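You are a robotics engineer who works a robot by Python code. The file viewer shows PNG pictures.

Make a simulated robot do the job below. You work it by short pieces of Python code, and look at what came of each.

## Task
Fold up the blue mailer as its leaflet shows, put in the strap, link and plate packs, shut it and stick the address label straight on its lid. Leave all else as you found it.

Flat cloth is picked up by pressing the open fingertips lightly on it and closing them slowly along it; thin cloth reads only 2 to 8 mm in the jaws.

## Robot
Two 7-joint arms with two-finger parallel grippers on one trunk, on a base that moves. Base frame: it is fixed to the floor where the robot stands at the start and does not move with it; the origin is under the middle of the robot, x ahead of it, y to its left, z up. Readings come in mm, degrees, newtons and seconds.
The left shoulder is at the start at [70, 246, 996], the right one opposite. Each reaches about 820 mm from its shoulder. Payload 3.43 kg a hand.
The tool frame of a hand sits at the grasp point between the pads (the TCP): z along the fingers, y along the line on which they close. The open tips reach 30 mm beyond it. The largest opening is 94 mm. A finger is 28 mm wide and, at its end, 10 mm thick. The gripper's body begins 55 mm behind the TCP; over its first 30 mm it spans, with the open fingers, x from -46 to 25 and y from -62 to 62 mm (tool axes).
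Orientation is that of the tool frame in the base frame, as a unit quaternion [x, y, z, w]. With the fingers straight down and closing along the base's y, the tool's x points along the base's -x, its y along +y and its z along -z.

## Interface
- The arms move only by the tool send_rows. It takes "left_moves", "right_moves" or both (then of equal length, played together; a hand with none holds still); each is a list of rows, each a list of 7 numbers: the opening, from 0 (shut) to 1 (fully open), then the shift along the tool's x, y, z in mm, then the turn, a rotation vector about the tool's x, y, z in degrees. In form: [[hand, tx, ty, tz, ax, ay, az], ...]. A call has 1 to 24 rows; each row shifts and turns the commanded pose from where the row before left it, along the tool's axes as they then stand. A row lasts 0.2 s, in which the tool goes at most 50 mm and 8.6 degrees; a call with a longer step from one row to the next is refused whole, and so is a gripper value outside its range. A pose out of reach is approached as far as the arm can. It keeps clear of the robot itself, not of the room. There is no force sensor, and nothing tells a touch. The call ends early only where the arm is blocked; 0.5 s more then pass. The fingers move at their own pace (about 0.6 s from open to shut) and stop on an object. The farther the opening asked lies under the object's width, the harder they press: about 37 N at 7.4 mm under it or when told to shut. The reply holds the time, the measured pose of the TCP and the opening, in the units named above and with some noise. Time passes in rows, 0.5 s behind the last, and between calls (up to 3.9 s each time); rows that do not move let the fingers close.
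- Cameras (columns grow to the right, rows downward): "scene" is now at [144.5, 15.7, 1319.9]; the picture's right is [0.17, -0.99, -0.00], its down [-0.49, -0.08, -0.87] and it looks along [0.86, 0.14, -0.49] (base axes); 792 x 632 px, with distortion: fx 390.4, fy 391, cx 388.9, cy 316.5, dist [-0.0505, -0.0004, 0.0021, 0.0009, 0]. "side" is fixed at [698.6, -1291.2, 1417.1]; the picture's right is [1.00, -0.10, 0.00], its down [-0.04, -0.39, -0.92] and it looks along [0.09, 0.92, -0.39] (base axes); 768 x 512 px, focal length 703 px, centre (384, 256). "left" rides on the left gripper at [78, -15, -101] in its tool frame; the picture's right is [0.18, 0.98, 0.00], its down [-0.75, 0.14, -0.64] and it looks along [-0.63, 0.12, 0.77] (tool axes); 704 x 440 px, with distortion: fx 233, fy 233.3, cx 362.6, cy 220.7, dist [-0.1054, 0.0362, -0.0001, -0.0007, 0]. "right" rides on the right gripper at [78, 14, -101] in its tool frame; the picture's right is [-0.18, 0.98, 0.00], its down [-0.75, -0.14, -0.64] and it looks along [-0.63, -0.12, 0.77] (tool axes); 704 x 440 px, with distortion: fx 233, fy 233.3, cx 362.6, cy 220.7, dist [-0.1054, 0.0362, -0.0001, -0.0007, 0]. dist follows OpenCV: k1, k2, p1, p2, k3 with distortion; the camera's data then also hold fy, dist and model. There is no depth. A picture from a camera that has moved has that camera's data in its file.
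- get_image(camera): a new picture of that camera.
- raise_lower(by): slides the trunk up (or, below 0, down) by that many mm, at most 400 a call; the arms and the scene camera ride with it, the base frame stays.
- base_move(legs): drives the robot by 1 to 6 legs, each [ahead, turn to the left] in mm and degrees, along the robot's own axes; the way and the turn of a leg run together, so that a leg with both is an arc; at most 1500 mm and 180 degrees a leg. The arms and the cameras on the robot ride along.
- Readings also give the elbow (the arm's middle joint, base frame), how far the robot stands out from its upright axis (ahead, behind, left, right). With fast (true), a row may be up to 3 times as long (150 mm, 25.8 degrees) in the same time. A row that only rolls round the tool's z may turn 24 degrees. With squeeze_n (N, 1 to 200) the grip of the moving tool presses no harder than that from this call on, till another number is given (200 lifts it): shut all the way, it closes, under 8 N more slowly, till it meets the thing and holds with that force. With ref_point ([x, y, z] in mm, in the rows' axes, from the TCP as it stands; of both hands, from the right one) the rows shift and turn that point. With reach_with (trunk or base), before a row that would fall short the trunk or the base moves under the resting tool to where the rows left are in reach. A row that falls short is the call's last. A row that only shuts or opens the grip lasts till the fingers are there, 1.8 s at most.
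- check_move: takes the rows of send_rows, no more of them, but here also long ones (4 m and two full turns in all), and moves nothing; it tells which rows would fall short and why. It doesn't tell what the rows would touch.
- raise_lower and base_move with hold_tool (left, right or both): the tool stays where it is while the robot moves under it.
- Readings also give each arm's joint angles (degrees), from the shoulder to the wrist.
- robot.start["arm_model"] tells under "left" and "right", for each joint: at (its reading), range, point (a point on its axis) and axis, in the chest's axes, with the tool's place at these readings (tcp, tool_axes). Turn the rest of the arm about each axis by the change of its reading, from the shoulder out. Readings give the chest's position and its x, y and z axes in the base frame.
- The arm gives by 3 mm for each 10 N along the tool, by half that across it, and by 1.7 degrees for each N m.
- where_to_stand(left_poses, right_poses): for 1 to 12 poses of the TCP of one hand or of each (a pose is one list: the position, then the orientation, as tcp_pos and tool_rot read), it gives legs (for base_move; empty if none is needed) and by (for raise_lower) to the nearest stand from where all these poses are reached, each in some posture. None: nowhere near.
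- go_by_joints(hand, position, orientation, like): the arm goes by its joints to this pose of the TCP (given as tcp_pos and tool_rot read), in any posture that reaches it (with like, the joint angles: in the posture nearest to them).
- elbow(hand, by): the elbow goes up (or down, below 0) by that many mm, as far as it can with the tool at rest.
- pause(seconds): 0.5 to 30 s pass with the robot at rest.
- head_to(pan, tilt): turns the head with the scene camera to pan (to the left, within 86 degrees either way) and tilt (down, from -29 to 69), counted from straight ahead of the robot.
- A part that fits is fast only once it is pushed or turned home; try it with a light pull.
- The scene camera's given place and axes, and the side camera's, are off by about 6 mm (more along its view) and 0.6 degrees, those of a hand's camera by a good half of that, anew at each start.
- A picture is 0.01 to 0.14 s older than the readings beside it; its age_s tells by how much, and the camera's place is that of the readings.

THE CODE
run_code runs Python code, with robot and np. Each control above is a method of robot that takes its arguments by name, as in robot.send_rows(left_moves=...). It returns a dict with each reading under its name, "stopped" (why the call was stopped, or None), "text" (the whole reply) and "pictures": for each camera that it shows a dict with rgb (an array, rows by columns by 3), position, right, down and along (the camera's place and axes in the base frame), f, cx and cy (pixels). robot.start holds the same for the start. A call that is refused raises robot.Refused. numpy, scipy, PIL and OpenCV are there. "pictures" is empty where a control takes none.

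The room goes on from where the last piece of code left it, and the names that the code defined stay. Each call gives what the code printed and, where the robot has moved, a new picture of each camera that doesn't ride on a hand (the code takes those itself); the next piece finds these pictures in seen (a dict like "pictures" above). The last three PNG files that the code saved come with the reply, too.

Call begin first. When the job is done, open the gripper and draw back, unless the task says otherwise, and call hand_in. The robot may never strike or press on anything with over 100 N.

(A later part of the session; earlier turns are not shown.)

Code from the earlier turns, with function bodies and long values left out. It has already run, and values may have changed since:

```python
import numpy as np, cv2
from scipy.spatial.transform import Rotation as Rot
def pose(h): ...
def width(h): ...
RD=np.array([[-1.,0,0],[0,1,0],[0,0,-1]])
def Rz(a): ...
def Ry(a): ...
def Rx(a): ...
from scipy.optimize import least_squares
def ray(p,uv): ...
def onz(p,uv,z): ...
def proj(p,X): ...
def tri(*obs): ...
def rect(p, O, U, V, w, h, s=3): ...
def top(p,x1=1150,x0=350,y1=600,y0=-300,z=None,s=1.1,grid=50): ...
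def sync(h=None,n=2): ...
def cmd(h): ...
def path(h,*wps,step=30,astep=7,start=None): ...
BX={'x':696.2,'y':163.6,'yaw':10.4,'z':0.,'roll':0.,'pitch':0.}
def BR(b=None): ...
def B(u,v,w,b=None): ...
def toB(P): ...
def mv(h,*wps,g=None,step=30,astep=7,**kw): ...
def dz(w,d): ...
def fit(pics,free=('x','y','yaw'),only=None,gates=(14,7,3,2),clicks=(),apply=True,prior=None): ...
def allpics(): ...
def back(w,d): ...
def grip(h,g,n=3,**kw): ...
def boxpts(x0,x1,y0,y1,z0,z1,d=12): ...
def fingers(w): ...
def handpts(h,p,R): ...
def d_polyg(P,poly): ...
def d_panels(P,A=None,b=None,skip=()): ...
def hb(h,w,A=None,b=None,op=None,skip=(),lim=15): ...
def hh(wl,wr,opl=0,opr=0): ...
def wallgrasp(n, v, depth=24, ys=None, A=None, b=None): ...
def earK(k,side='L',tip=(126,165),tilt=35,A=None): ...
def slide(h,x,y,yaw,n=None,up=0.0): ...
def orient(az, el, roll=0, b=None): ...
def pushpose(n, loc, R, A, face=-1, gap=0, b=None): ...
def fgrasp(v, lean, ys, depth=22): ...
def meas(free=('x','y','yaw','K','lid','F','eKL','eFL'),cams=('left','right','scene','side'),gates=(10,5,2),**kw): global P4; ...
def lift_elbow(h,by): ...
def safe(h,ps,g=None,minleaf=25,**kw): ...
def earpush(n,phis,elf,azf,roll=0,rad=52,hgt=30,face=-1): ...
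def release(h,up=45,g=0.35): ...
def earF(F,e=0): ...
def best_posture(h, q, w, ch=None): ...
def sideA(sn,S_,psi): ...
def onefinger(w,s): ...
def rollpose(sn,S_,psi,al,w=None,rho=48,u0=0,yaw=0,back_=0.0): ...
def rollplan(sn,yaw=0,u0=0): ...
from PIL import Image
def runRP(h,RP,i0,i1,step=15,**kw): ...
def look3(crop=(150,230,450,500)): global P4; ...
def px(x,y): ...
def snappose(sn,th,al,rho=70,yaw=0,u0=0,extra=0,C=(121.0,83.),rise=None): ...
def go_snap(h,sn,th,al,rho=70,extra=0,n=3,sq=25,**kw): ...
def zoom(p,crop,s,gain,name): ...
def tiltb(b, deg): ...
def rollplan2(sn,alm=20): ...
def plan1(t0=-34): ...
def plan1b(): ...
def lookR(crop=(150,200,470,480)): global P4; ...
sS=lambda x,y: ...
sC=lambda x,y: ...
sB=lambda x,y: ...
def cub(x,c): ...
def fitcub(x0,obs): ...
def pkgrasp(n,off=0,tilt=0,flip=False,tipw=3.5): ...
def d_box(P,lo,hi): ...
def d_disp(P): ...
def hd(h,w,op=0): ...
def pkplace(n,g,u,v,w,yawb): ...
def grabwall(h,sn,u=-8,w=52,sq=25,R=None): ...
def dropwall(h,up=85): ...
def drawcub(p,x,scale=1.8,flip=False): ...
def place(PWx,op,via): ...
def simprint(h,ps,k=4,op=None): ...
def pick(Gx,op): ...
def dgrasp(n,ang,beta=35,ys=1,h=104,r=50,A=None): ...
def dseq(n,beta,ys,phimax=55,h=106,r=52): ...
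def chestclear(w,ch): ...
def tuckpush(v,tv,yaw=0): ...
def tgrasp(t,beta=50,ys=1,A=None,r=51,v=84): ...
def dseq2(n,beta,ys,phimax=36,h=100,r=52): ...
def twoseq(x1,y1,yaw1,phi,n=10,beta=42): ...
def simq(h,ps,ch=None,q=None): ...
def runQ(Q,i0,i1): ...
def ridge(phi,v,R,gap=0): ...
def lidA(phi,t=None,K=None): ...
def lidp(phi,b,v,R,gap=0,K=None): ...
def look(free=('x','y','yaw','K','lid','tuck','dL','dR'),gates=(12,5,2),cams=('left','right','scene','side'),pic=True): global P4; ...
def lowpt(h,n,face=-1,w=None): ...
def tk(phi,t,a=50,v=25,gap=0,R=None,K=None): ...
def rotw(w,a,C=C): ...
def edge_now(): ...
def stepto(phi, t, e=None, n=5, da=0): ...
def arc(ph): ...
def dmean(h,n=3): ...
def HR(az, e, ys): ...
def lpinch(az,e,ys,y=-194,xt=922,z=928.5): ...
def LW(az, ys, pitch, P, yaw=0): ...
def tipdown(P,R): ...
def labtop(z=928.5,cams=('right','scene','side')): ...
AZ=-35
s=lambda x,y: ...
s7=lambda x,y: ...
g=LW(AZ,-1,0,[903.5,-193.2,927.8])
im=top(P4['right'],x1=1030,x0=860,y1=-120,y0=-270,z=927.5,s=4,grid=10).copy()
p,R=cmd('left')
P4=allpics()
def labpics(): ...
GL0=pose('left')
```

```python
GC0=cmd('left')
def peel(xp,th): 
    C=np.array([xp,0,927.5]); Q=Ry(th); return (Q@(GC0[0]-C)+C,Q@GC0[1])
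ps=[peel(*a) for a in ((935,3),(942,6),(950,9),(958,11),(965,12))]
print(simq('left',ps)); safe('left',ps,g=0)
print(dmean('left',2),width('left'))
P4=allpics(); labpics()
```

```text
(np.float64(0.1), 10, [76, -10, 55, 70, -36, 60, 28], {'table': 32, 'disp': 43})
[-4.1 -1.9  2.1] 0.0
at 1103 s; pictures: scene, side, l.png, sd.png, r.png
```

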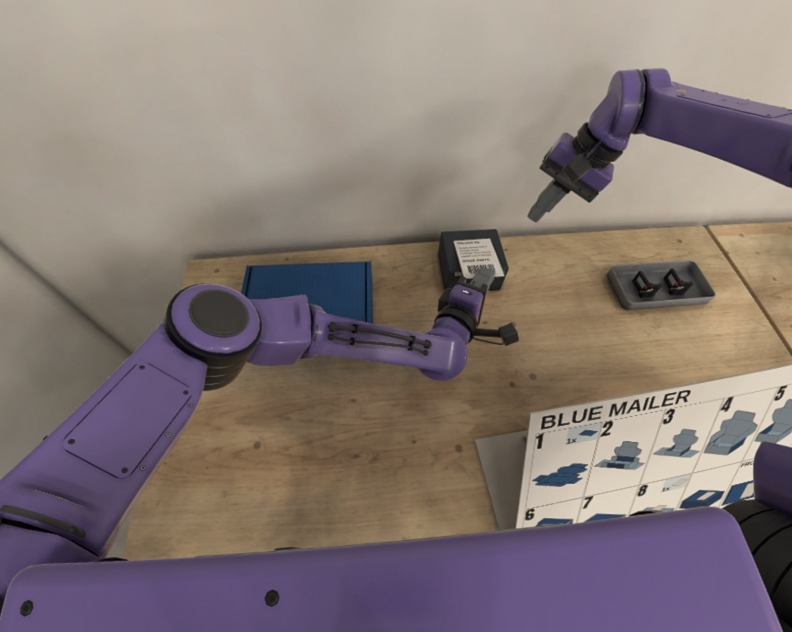

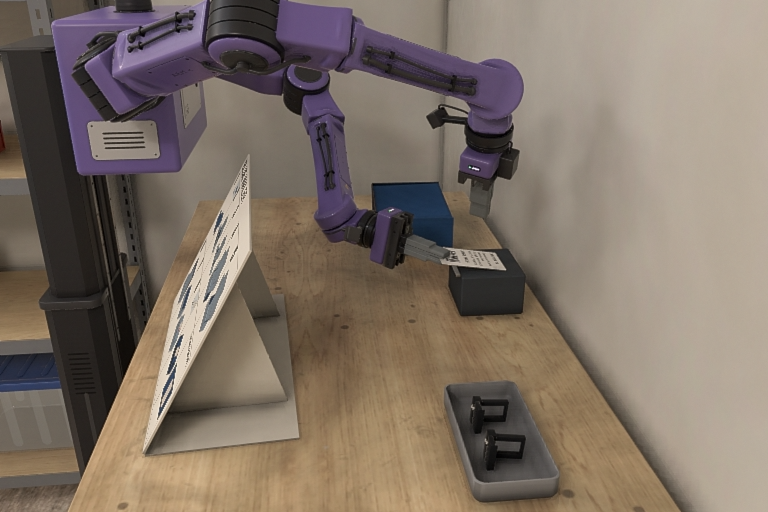

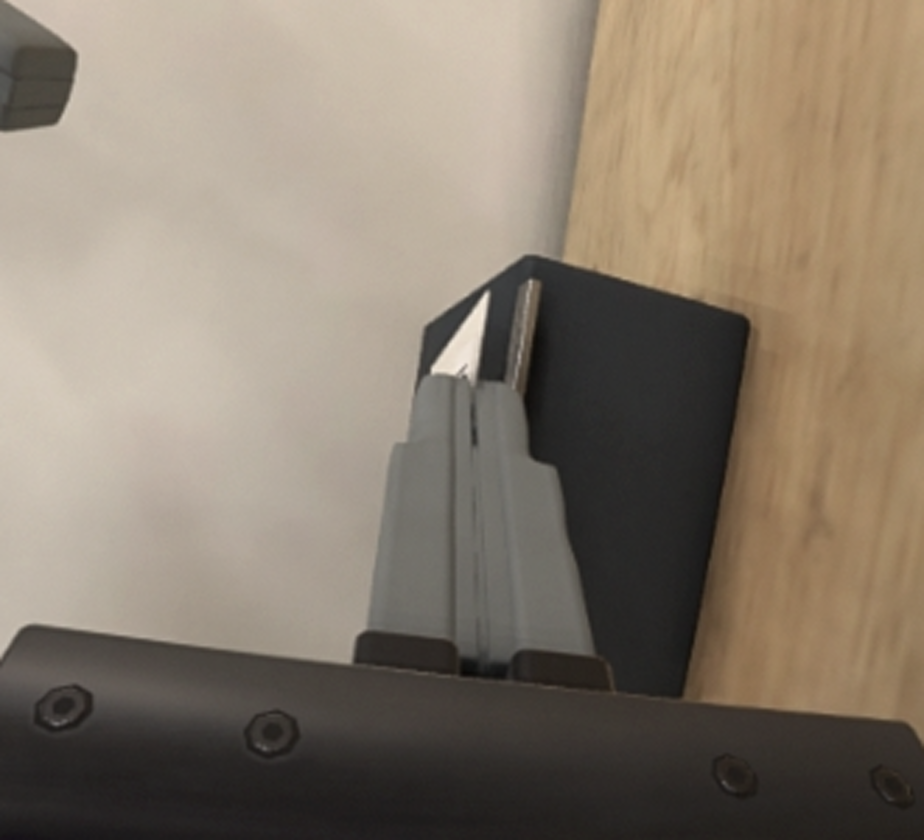

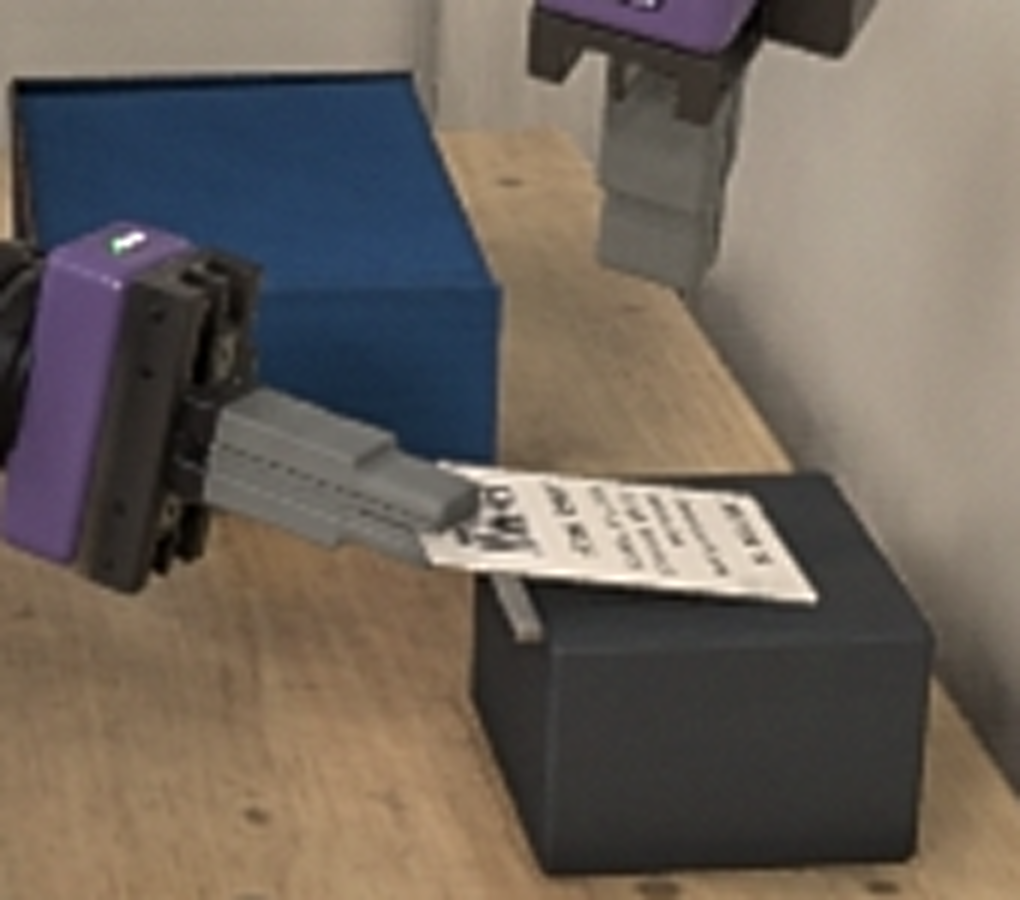

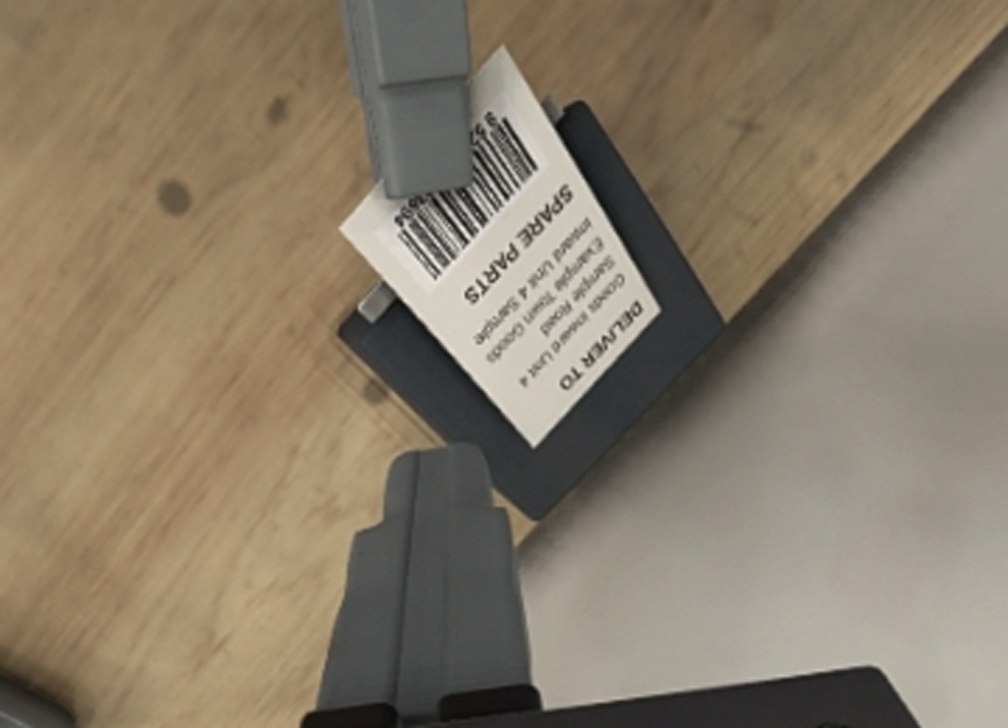

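```python
w=peel(965,12); w2=peel(925,4)
ps=path('left',dz(w,12),(w2[0]+[-5,8,42],w2[1]),step=6,astep=2)
print(simq('left',ps)); safe('left',ps,g=0)
print(dmean('left',2),width('left'))
P4=allpics(); labpics()
```

```text
(np.float64(0.2), 14, [78, -8, 55, 74, -43, 68, 23], {'table': 57, 'disp': 48})
[-3.1 -1.  -1.5] 0.0
at 1106 s; pictures: scene, side, l.png, sd.png, r.png
```

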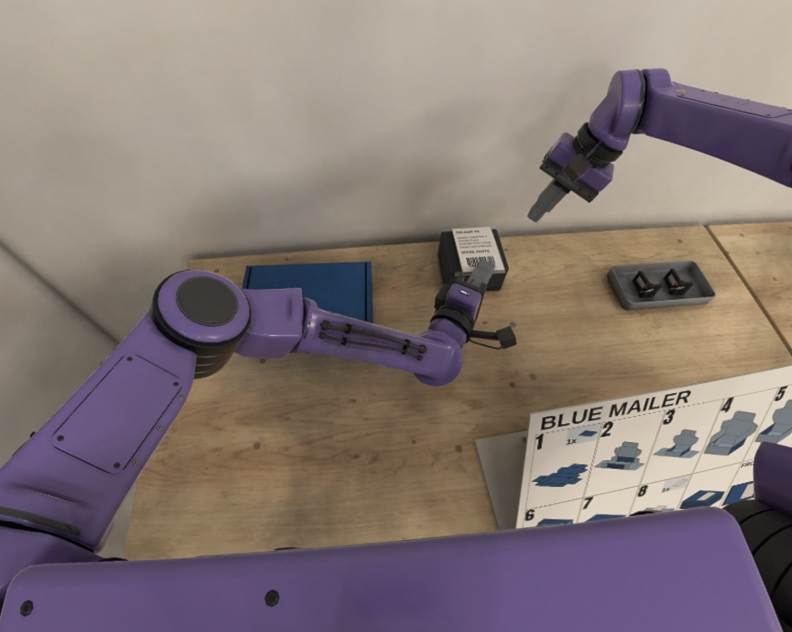

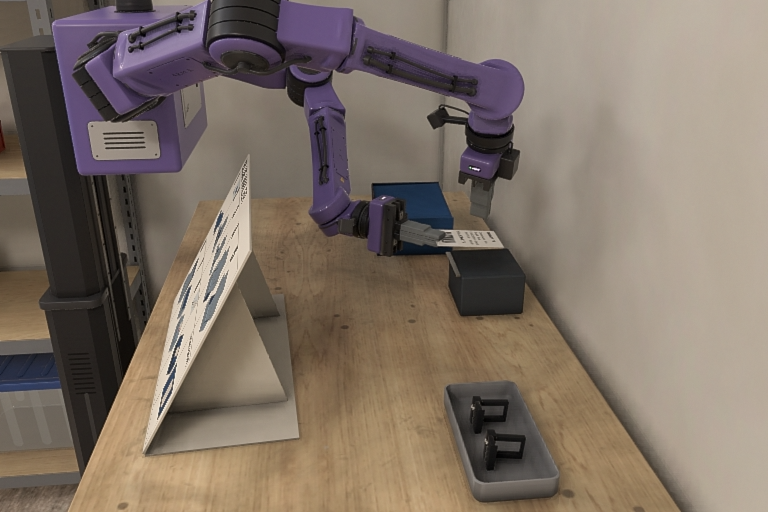

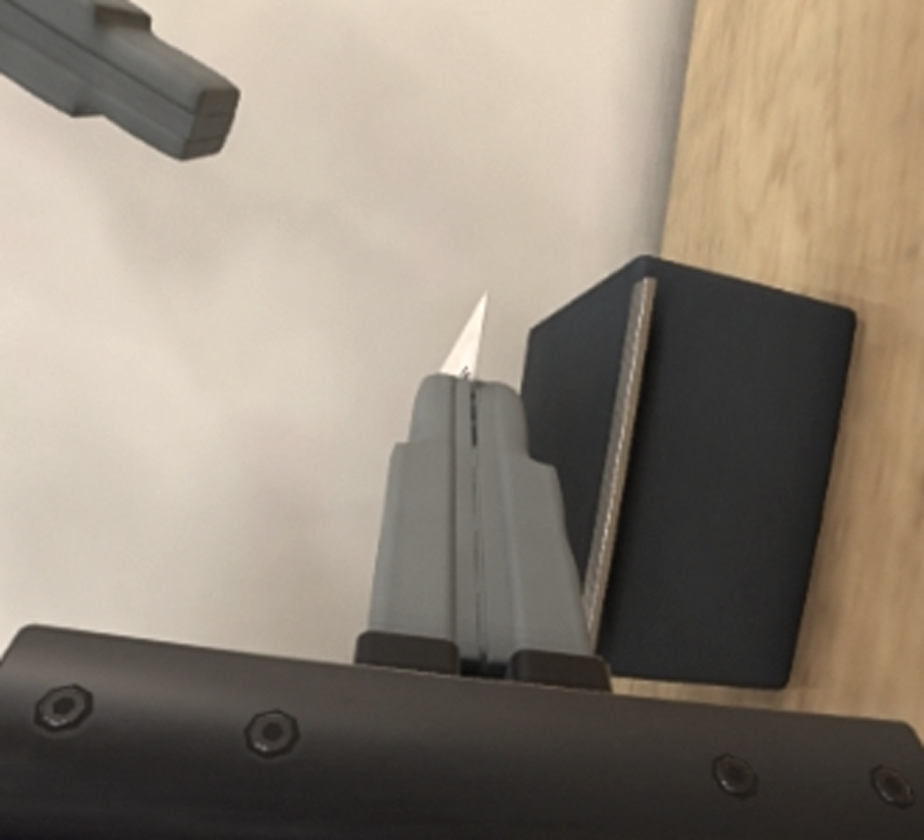

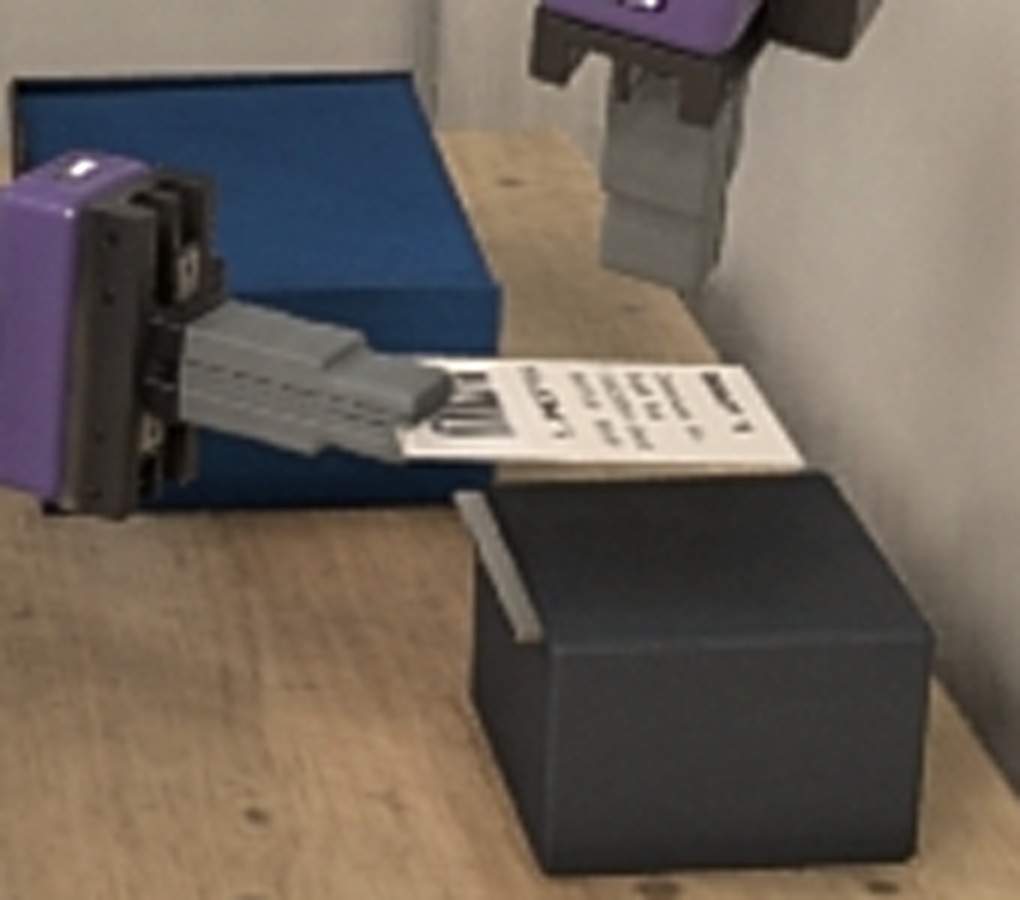

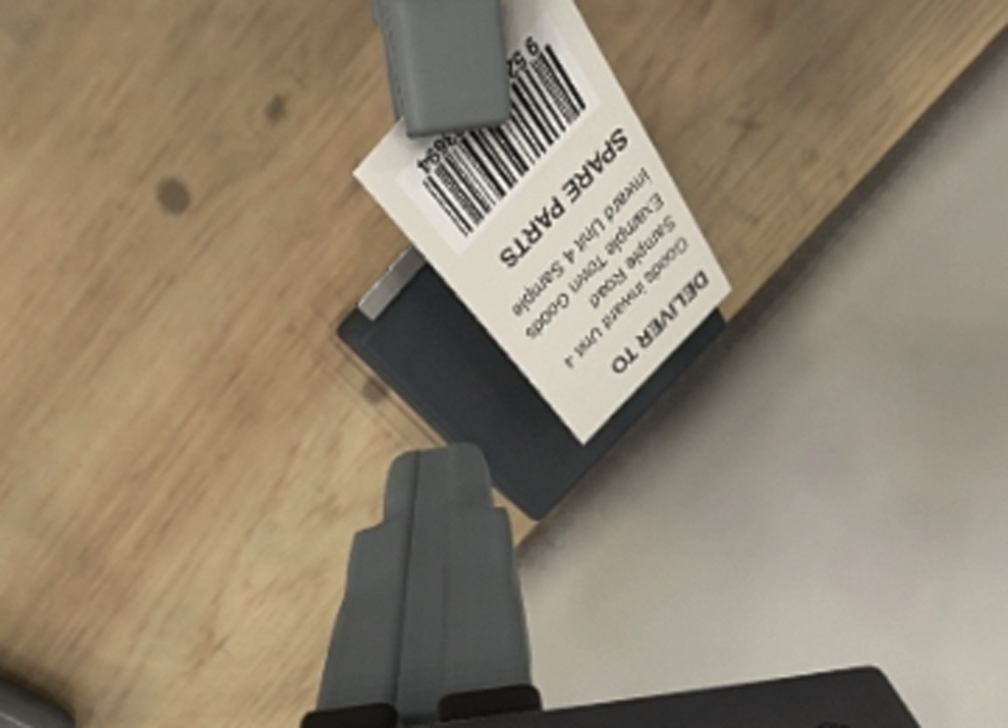

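```python
from scipy.ndimage import map_coordinates, gaussian_filter
LL,LWD=112.5,75.0
def lcorn(c,R,L=None,W=None):
    L=LL if L is None else L; W=LWD if W is None else W
    return c+np.array([[-L/2,W/2,0],[-L/2,-W/2,0],[L/2,-W/2,0],[L/2,W/2,0]])@R.T
def ledges(p,Cn,sr=6,n=24,thr=12):
    g=gaussian_filter(p['rgb'][...,0].astype(float),0.7); cen=proj(p,Cn.mean(0))[0]; out=[]
    for k in range(4):
        a,b=Cn[k],Cn[(k+1)%4]
        for t in np.linspace(.06,.94,n):
            X=a+(b-a)*t; u=proj(p,X)[0]; d=proj(p,X+(b-a)*.01)[0]-u; nn=np.array([d[1],-d[0]])/np.linalg.norm(d)
            if nn@(u-cen)<0: nn=-nn
            ss=np.arange(-sr,sr+.01,.25); Q=u+ss[:,None]*nn
            if Q.min()<1 or Q[:,0].max()>g.shape[1]-2 or Q[:,1].max()>g.shape[0]-2: continue
            v=map_coordinates(g,[Q[:,1],Q[:,0]],order=3,prefilter=False); gr=-np.gradient(v,.25); i=gr.argmax()
            if gr[i]>thr and 2<i<len(ss)-3 and v[max(0,i-6)]>0.8*np.percentile(map_coordinates(g,proj(p,Cn.mean(0)+(Cn-Cn.mean(0))*.93)[:,::-1].T,order=1),60):
                wv=np.clip(gr[i-3:i+4]-gr[i]*.6,0,None); out.append((k,u+nn*(ss[i-3:i+4]@wv/wv.sum())))
    return out
def lfit(pics,c,R,free=(0,1,5),size=False,srs=(7,3,2)):
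    free=list(free); x=np.zeros(len(free)+2*size)
    def mk(x):
        d=np.zeros(6); d[free]=x[:len(free)]; Rn=R@Rot.from_rotvec(np.radians(d[3:])).as_matrix(); cn=c+R@d[:3]
        return cn,Rn,(lcorn(cn,Rn,LL+x[-2],LWD+x[-1]) if size else lcorn(cn,Rn))
    for sr in srs:
        E=[]
        for p in pics:
            e=ledges(p,mk(x)[2],sr); E.append((p,np.array([k for k,_ in e]),ray(p,np.array([u for _,u in e]))))
        def res(x):
            Cn=mk(x)[2]; r=[]
            for p,k,D in E:
                n=np.cross(Cn[k]-p['position'],Cn[(k+1)%4]-p['position']); n/=np.linalg.norm(n,axis=1)[:,None]; r.append((D*n).sum(1)*p['f'])
            return np.concatenate(r+[x*.02])
        s_=least_squares(res,x,loss='cauchy',f_scale=.5); x=s_.x
    print('lfit',np.round(x,2),[np.bincount(e[1],minlength=4).tolist() for e in E],'med',round(float(np.median(np.abs(s_.fun))),2))
    return mk(x)[:2]
def ldraw(p,c,R,crop,s=3,gain=1.2,extra=()):
    x0,y0,x1,y1=crop; im=cv2.resize(np.clip(p['rgb'][y0:y1,x0:x1]*gain,0,255).astype('u1'),None,fx=s,fy=s,interpolation=cv2.INTER_CUBIC)
    for Cn,col in [(lcorn(c,R),(255,0,0))]+[(e,(0,255,0)) for e in extra]:
        for a,b in zip(Cn,np.roll(Cn,-1,0)):
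            for uv in (proj(p,a+(b-a)*np.linspace(0,1,15)[:,None])-[x0,y0]+.5)*s-.5: cv2.circle(im,(int(round(uv[0])),int(round(uv[1]))),2,col,-1)
    return im
LT=(GL0[1].T@(np.array([960.2,-194.2,GL0[0][2]+0.3])-GL0[0]),GL0[1].T@Rz(-0.4))
def lab(w=None):
    p,R=pose('left') if w is None else w; return p+R@LT[0],R@LT[1]
c,R=lab(); print(c)
for pics,fr in (([P4['right']],(0,1,5)),([P4['side']],(0,1,5)),([P4['right'],P4['side'],P4['scene']],(0,1,2,3,4,5))):
    c1,R1=lfit(pics,c,R,fr,size=True,srs=(4,2,2))
c1,R1=lfit([P4['right']],c,R,(0,1,5))
Image.fromarray(ldraw(P4['right'],c1,R1,(280,0,500,200),4)).save('r.png')
```

```text
[ 954.  -186.   966.3]
lfit [ 1.3  2.  -0.2  2.3  1.7] [[4, 24, 24, 22]] med 0.02
lfit [ 1.6  9.5 -0.3  2.6  6. ] [[4, 21, 24, 21]] med 0.05
lfit [ 0.1  0.8  3.3 -0.1 -0.9 -0.4 -0.2  0.9] [[4, 24, 24, 22], [4, 17, 24, 21], [8, 24, 24, 24]] med 0.22
lfit [ 2.5  1.1 -0.2] [[0, 24, 24, 0]] med 0.03
at 1106 s; pictures: r.png
```

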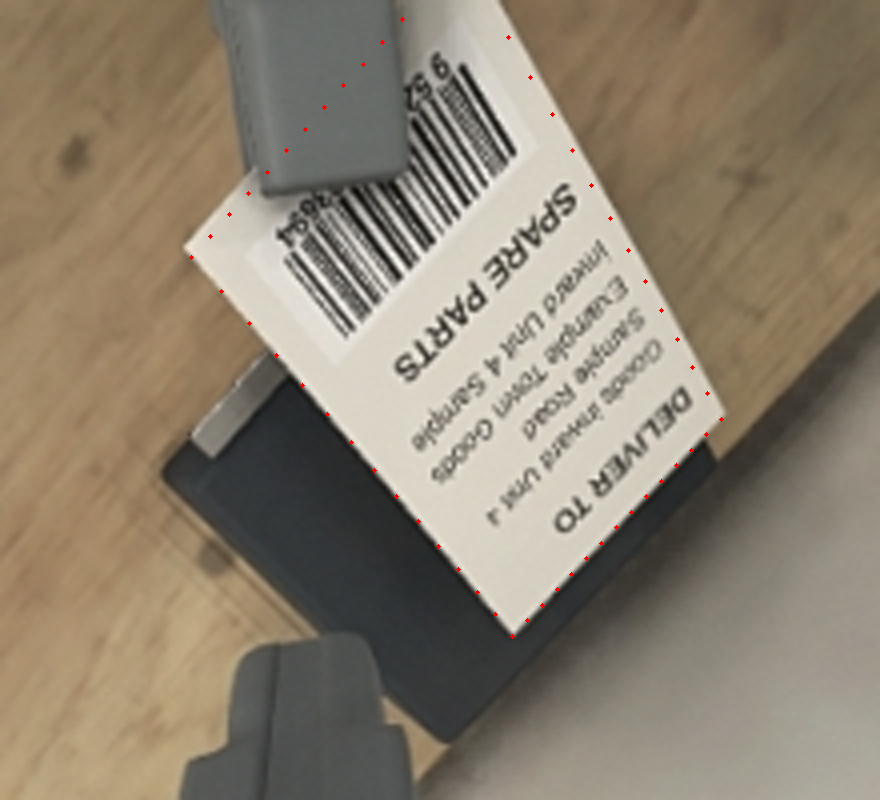

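```python
LL,LWD=112.5,75.8
c1,R1=lfit([P4['right'],P4['side'],P4['scene']],c,R,(0,1,2,4,5),srs=(4,2,2))
p,Rh=pose('left'); LT=(Rh.T@(c1-p),Rh.T@R1); print(LT[0])
def hand_for(c,R):
    Rh=R@LT[1].T; return (c-Rh@LT[0],Rh)
UF,VL=58.5,-17
def lay(th,hgt):
    # label's far edge hgt above the lid, near end raised by th
    R=BR()@Ry(th); return hand_for(B(UF,VL,82.0+hgt)-R[:,0]*LL/2,R)
w0=cmd('left')
ps=path('left',(w0[0]+[-15,30,45],w0[1]),lay(9,62),step=20,astep=3)
simprint('left',ps+path('left',lay(9,0),start=lay(9,62)),k=3,op=0)
for th in (8,9,10): 
    w=lay(th,0); print(th,{k:round(v,1) for k,v in d_panels(fingers(5)@w[1].T+w[0]).items() if v<15},hb('left',w,lim=30))
```

```text
lfit [ 0.1  0.8  3.3 -0.8 -0.3] [[4, 24, 24, 22], [5, 16, 24, 21], [8, 24, 24, 24]] med 0.23
[-32.3  -3.8  60.2]
0 [ 884. -166.  987.] 0.0 [ 81  -6  55  81 -42  71  22] {} {}
3 [ 872. -127. 1017.] 0.0 [ 88   2  55  95 -42  75  19] {} {}
6 [ 864.  -71. 1015.] 0.0 [ 91  12  52 105 -46  76  21] {} {}
9 [ 856.  -14. 1014.] 0.0 [ 94  21  48 113 -51  74  24] {} {}
12 [ 848.   42. 1013.] 0.0 [ 97  31  42 120 -57  71  28] {} {}
15 [ 840.   98. 1012.] 0.0 [101  42  36 124 -64  66  34] {} {}
18 [835. 136. 990.] 0.0 [100  48  32 123 -72  63  40] {} {}
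20 [835. 136. 949.] 0.0 [ 93  44  33 117 -77  67  41] {'table': 56} {'F': 16, 'lid': 22, 'tuck': 20, 'f:F': 6, 'f:lid': 4, 'f:tuck': 9}
8 {'F': 1.6, 'lid': 0.0, 'tuck': 4.2} {'F': 15, 'lid': 22, 'tuck': 20}
9 {'F': 3.2, 'lid': 1.9, 'tuck': 6.5} {'F': 16, 'lid': 22, 'tuck': 20}
10 {'F': 5.4, 'lid': 3.9, 'tuck': 8.8} {'F': 16, 'lid': 22, 'tuck': 21}
at 1106 s; pictures: none, as the robot has not moved
```

```python
LT=(LT[0]+np.array([0,2.8,0]),LT[1])
ps=path('left',(w0[0]+[-15,30,45],w0[1]),lay(10,58),lay(10,35),step=20,astep=3); safe('left',ps,g=0)
sync('left')
for tv,tu,yw in ((15,10,-20),(15,10,0),(20,12,-10)):
    R=Rx(tv)@Ry(-tu)@Rz(yw)@RD
    wv=(B(70,-75,195),R); pin=tipdown(B(66,-17,84),R)
    ps=path('right',(np.array([950,-150,1090.]),None),wv,dz(pin,40),pin)
    print(tv,tu,yw,simq('right',ps),min(hh(cmd('left'),w) for w in ps),hh(lay(10,0),pin))
```

```text
15 10 -20 (np.float64(0.0), 13, [99, -10, 48, 50, 116, 55, -127], {}) 40 64
15 10 0 (np.float64(0.0), 14, [98, -9, 50, 50, 113, 56, -147], {}) 36 60
20 12 -10 (np.float64(0.0), 14, [99, -5, 50, 57, 115, 47, -132], {}) 33 62
at 1112 s; pictures: scene, side
```

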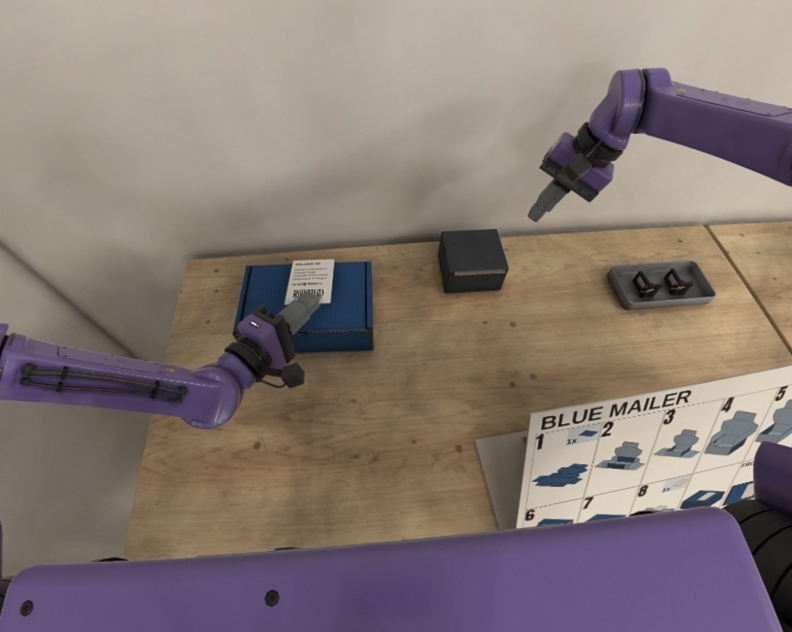

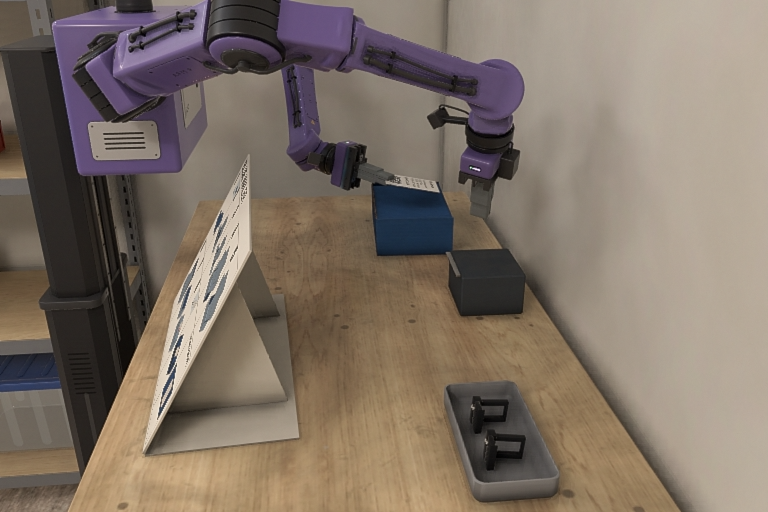

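```python
Rv=Rx(14)@Ry(-2)@Rz(-12)@RD
wv=(B(15,-70,205),Rv)
ps=path('right',(np.array([935,-150,1090.]),Rx(16)@Ry(-4)@Rz(-25)@RD),wv)
print(simq('right',ps),min(hh(cmd('left'),w) for w in ps)); safe('right',ps); sync('right')
def lrel(c,R):
    Rb=BR().T@R; return 'centre',np.round(toB(c),1),'yaw',round(float(np.degrees(np.arctan2(Rb[1,0],Rb[0,0]))),2),'pitch',round(float(np.degrees(np.arcsin(-Rb[2,0]))),1),'roll',round(float(np.degrees(np.arcsin(Rb[2,1]))),1),'corners',np.round([toB(x) for x in lcorn(c,R)],1).tolist()
P4=allpics()
for c_ in ('right','scene'): fit([P4[c_]],free=('x','y','yaw'),gates=(6,3,2),apply=False,only=('F','K','lid','spL','spR','SL','SR','base'))
c,R=lab(); print(lrel(c,R))
c1,R1=lfit([P4['right']],c,R,(0,1,5)); print(lrel(c1,R1))
c2,R2=lfit([P4['right']],c,R,(0,1,2,3,4,5)); print(lrel(c2,R2))
Image.fromarray(ldraw(P4['right'],c1,R1,(200,0,640,300),2.5)).save('r.png')
```

```text
(np.float64(0.0), 14, [114, 3, 53, 71, 117, 65, -137], {}) 60
fit {'x': (900.2, 0.1), 'y': (142.7, 0.1), 'yaw': (-2.1, 0.1)} n [(452, 700)] rms 0.46
fit {'x': (901.8, 0.2), 'y': (142.8, 0.2), 'yaw': (-2.4, 0.1)} n [(351, 632)] rms 0.48
('centre', array([  1.2, -18.6, 126. ]), 'yaw', 0.28, 'pitch', 10.0, 'roll', 0.1, 'corners', [[-54.4, 19.1, 135.7], [-54.1, -56.7, 135.7], [56.7, -56.2, 116.2], [56.4, 19.6, 116.3]])
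lfit [-0.8 -0.6 -0.1] [[4, 18, 21, 24]] med 0.04
('centre', array([  0.3, -19.2, 126.1]), 'yaw', 0.16, 'pitch', 10.0, 'roll', 0.0, 'corners', [[-55.2, 18.6, 135.9], [-55.0, -57.2, 135.8], [55.8, -56.9, 116.4], [55.6, 18.9, 116.4]])
lfit [-0.8 -0.7  0.1 -0.1  0.2 -0.1] [[4, 18, 21, 24]] med 0.03
('centre', array([  0.4, -19.2, 126.3]), 'yaw', 0.16, 'pitch', 10.2, 'roll', -0.1, 'corners', [[-55.1, 18.5, 136.2], [-54.9, -57.3, 136.3], [55.9, -57.0, 116.4], [55.6, 18.8, 116.2]])
at 1116 s; pictures: scene, side, r.png
```

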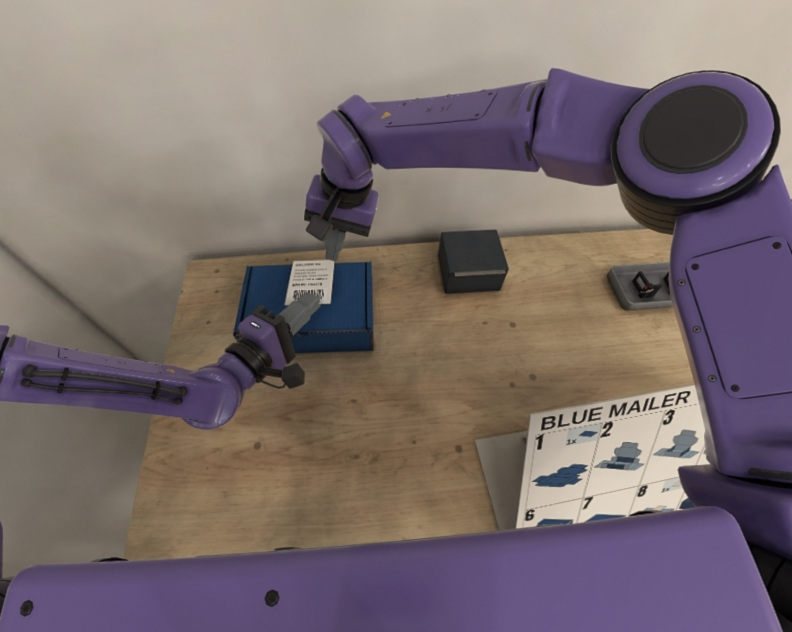

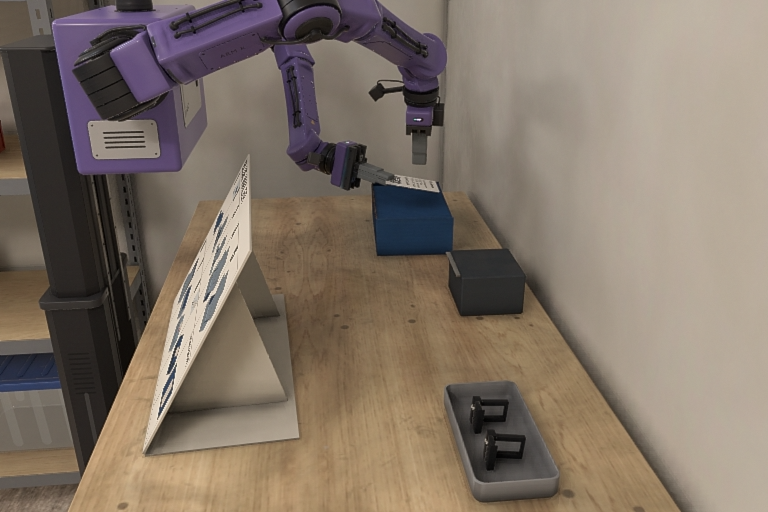

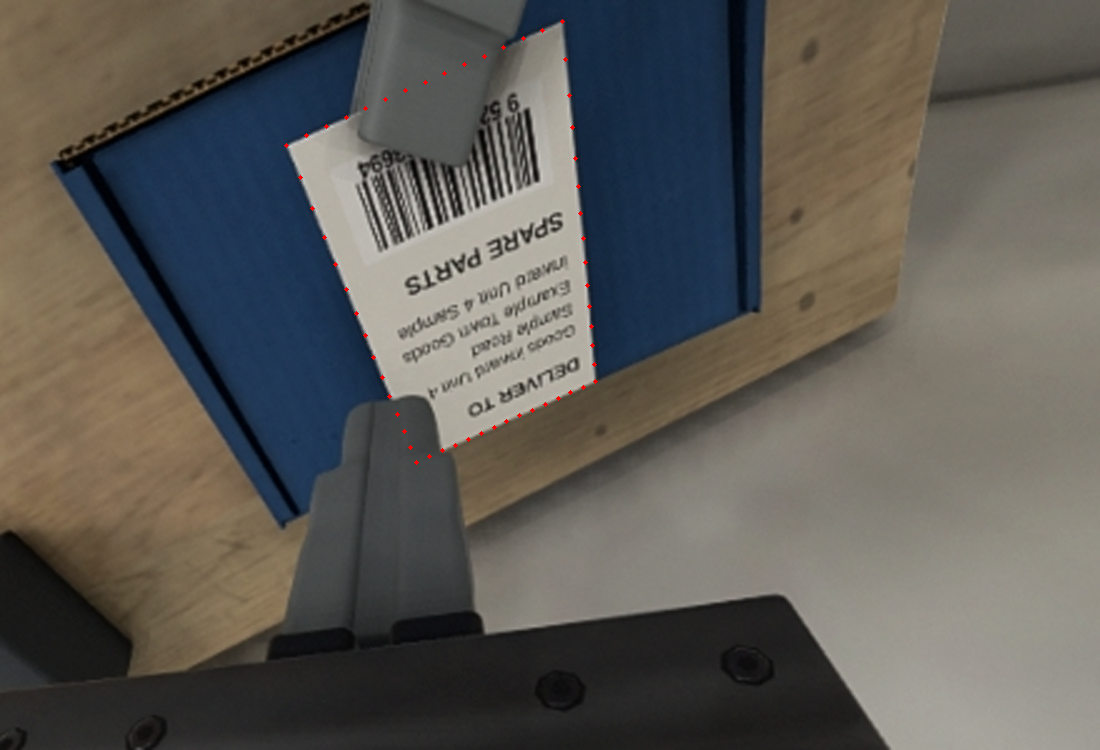

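```python
def lidview(p,w=82.5,s=4):
    return rect(p,B(100,140,w),-BR()[:,1],-BR()[:,0],280,200,s)
im=np.clip(lidview(P4['right'])*1.6,0,255).astype('u1').copy()
for v in (121.7,-121.7,0): cv2.line(im,(int((140-v)*4),0),(int((140-v)*4),799),(255,255,0),1)
for u in (78,-78): cv2.line(im,(0,int((100-u)*4)),(1119,int((100-u)*4)),(255,255,0),1)
Image.fromarray(im).save('t.png')
def boxyaw(p,w=82.5):
    im=rect(p,B(100,140,w),-BR()[:,1],-BR()[:,0],280,200,4).astype(float); g=gaussian_filter(im[...,0]-im[...,2],2); o={}
    for nm,c0,sg in (('L',(140-121.7)*4,-1),('R',(140+121.7)*4,1)):
        pts=[]
        for r in range(110,690,8):
            a=int(c0-28); gr=sg*np.gradient(g[r,a:a+56]); i=gr.argmax()
            if gr[i]>4 and im[r,a:a+56].sum(1).min()>5: pts.append((100-r/4,140-(a+i)/4))
        pts=np.array(pts)
        if len(pts)>10:
            f=least_squares(lambda x:pts[:,1]-x[0]-x[1]*pts[:,0],[np.median(pts[:,1]),0],loss='cauchy',f_scale=.3).x; o[nm]=(round(f[0],1),round(np.degrees(f[1]),2),len(pts))
    pts=[]
    for cc in range(110,1010,8):
        a=int(22*4-28); gr=-np.gradient(g[a:a+56,cc]); i=gr.argmax()
        if gr[i]>6: pts.append((100-(a+i)/4,140-cc/4))
    pts=np.array(pts)
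    if len(pts)>10:
        f=least_squares(lambda x:pts[:,0]-x[0]+x[1]*pts[:,1],[np.median(pts[:,0]),0],loss='cauchy',f_scale=.3).x; o['K']=(round(f[0],1),round(np.degrees(f[1]),2),len(pts))
    return o
print(boxyaw(P4['right']),boxyaw(P4['scene']),BX)
```

```text
{'L': (np.float64(119.4), np.float64(0.49), 45), 'R': (np.float64(-123.5), np.float64(0.11), 73)} {} {'x': 899.7781440156567, 'y': 142.57457961554505, 'yaw': -2.857865122524288, 'z': 0, 'roll': 0, 'pitch': 0}
at 1116 s; pictures: t.png
```

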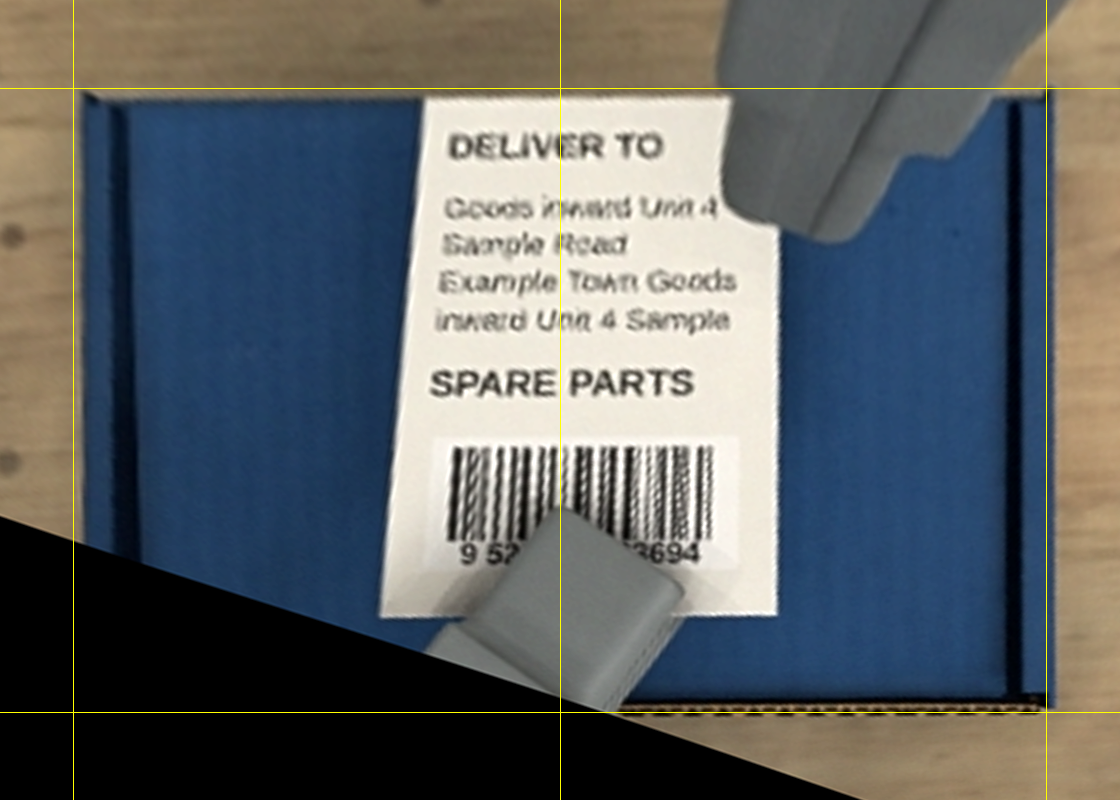

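```python
p,Rh=pose('left'); LT=(Rh.T@(c1-p),Rh.T@R1)
p0,R0=cmd('left')
mv('left',(p0+BR()@[1,2.5,-15],R0),(p0+BR()@[1,2.5,-29],R0),step=5,g=0)
print(dmean('left',2))
def lcheck(fr=(0,1,2,3,4,5)):
    global P4
    P4=allpics(); c,R=lab(); print('hand',lrel(c,R))
    c1,R1=lfit([P4['right']],c,R,fr); print('seen',lrel(c1,R1))
    zoom(P4['left'],(250,90,500,290),4,1.2,'l'); zoom(P4['side'],(340,150,470,230),8,1.3,'sd')
    Image.fromarray(np.clip(lidview(P4['right'])*1.5,0,255).astype('u1')).save('t.png')
    return c1,R1
c1,R1=lcheck()
w=pose('left'); print({k:round(v,1) for k,v in d_panels(fingers(0)@w[1].T+w[0]).items() if v<20})
```

```text
[-0.8  1.4 -0.9]
hand ('centre', array([  0.6, -15.5,  95.7]), 'yaw', 0.16, 'pitch', 10.0, 'roll', 0.0, 'corners', [[-54.9, 22.3, 105.5], [-54.7, -53.5, 105.4], [56.1, -53.2, 86.0], [55.9, 22.6, 86.0]])
lfit [ 0.1 -0.5  2.6 -0.3  0.2 -0. ] [[4, 21, 20, 24]] med 0.03
seen ('centre', array([  1.1, -16. ,  98.2]), 'yaw', 0.16, 'pitch', 10.2, 'roll', -0.2, 'corners', [[-54.4, 21.7, 108.0], [-54.1, -54.1, 108.3], [56.6, -53.8, 88.5], [56.4, 22.0, 88.2]])
{'F': 14.0, 'lid': 12.9, 'tuck': 17.4}
at 1119 s; pictures: scene, side, l.png, sd.png, t.png
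```

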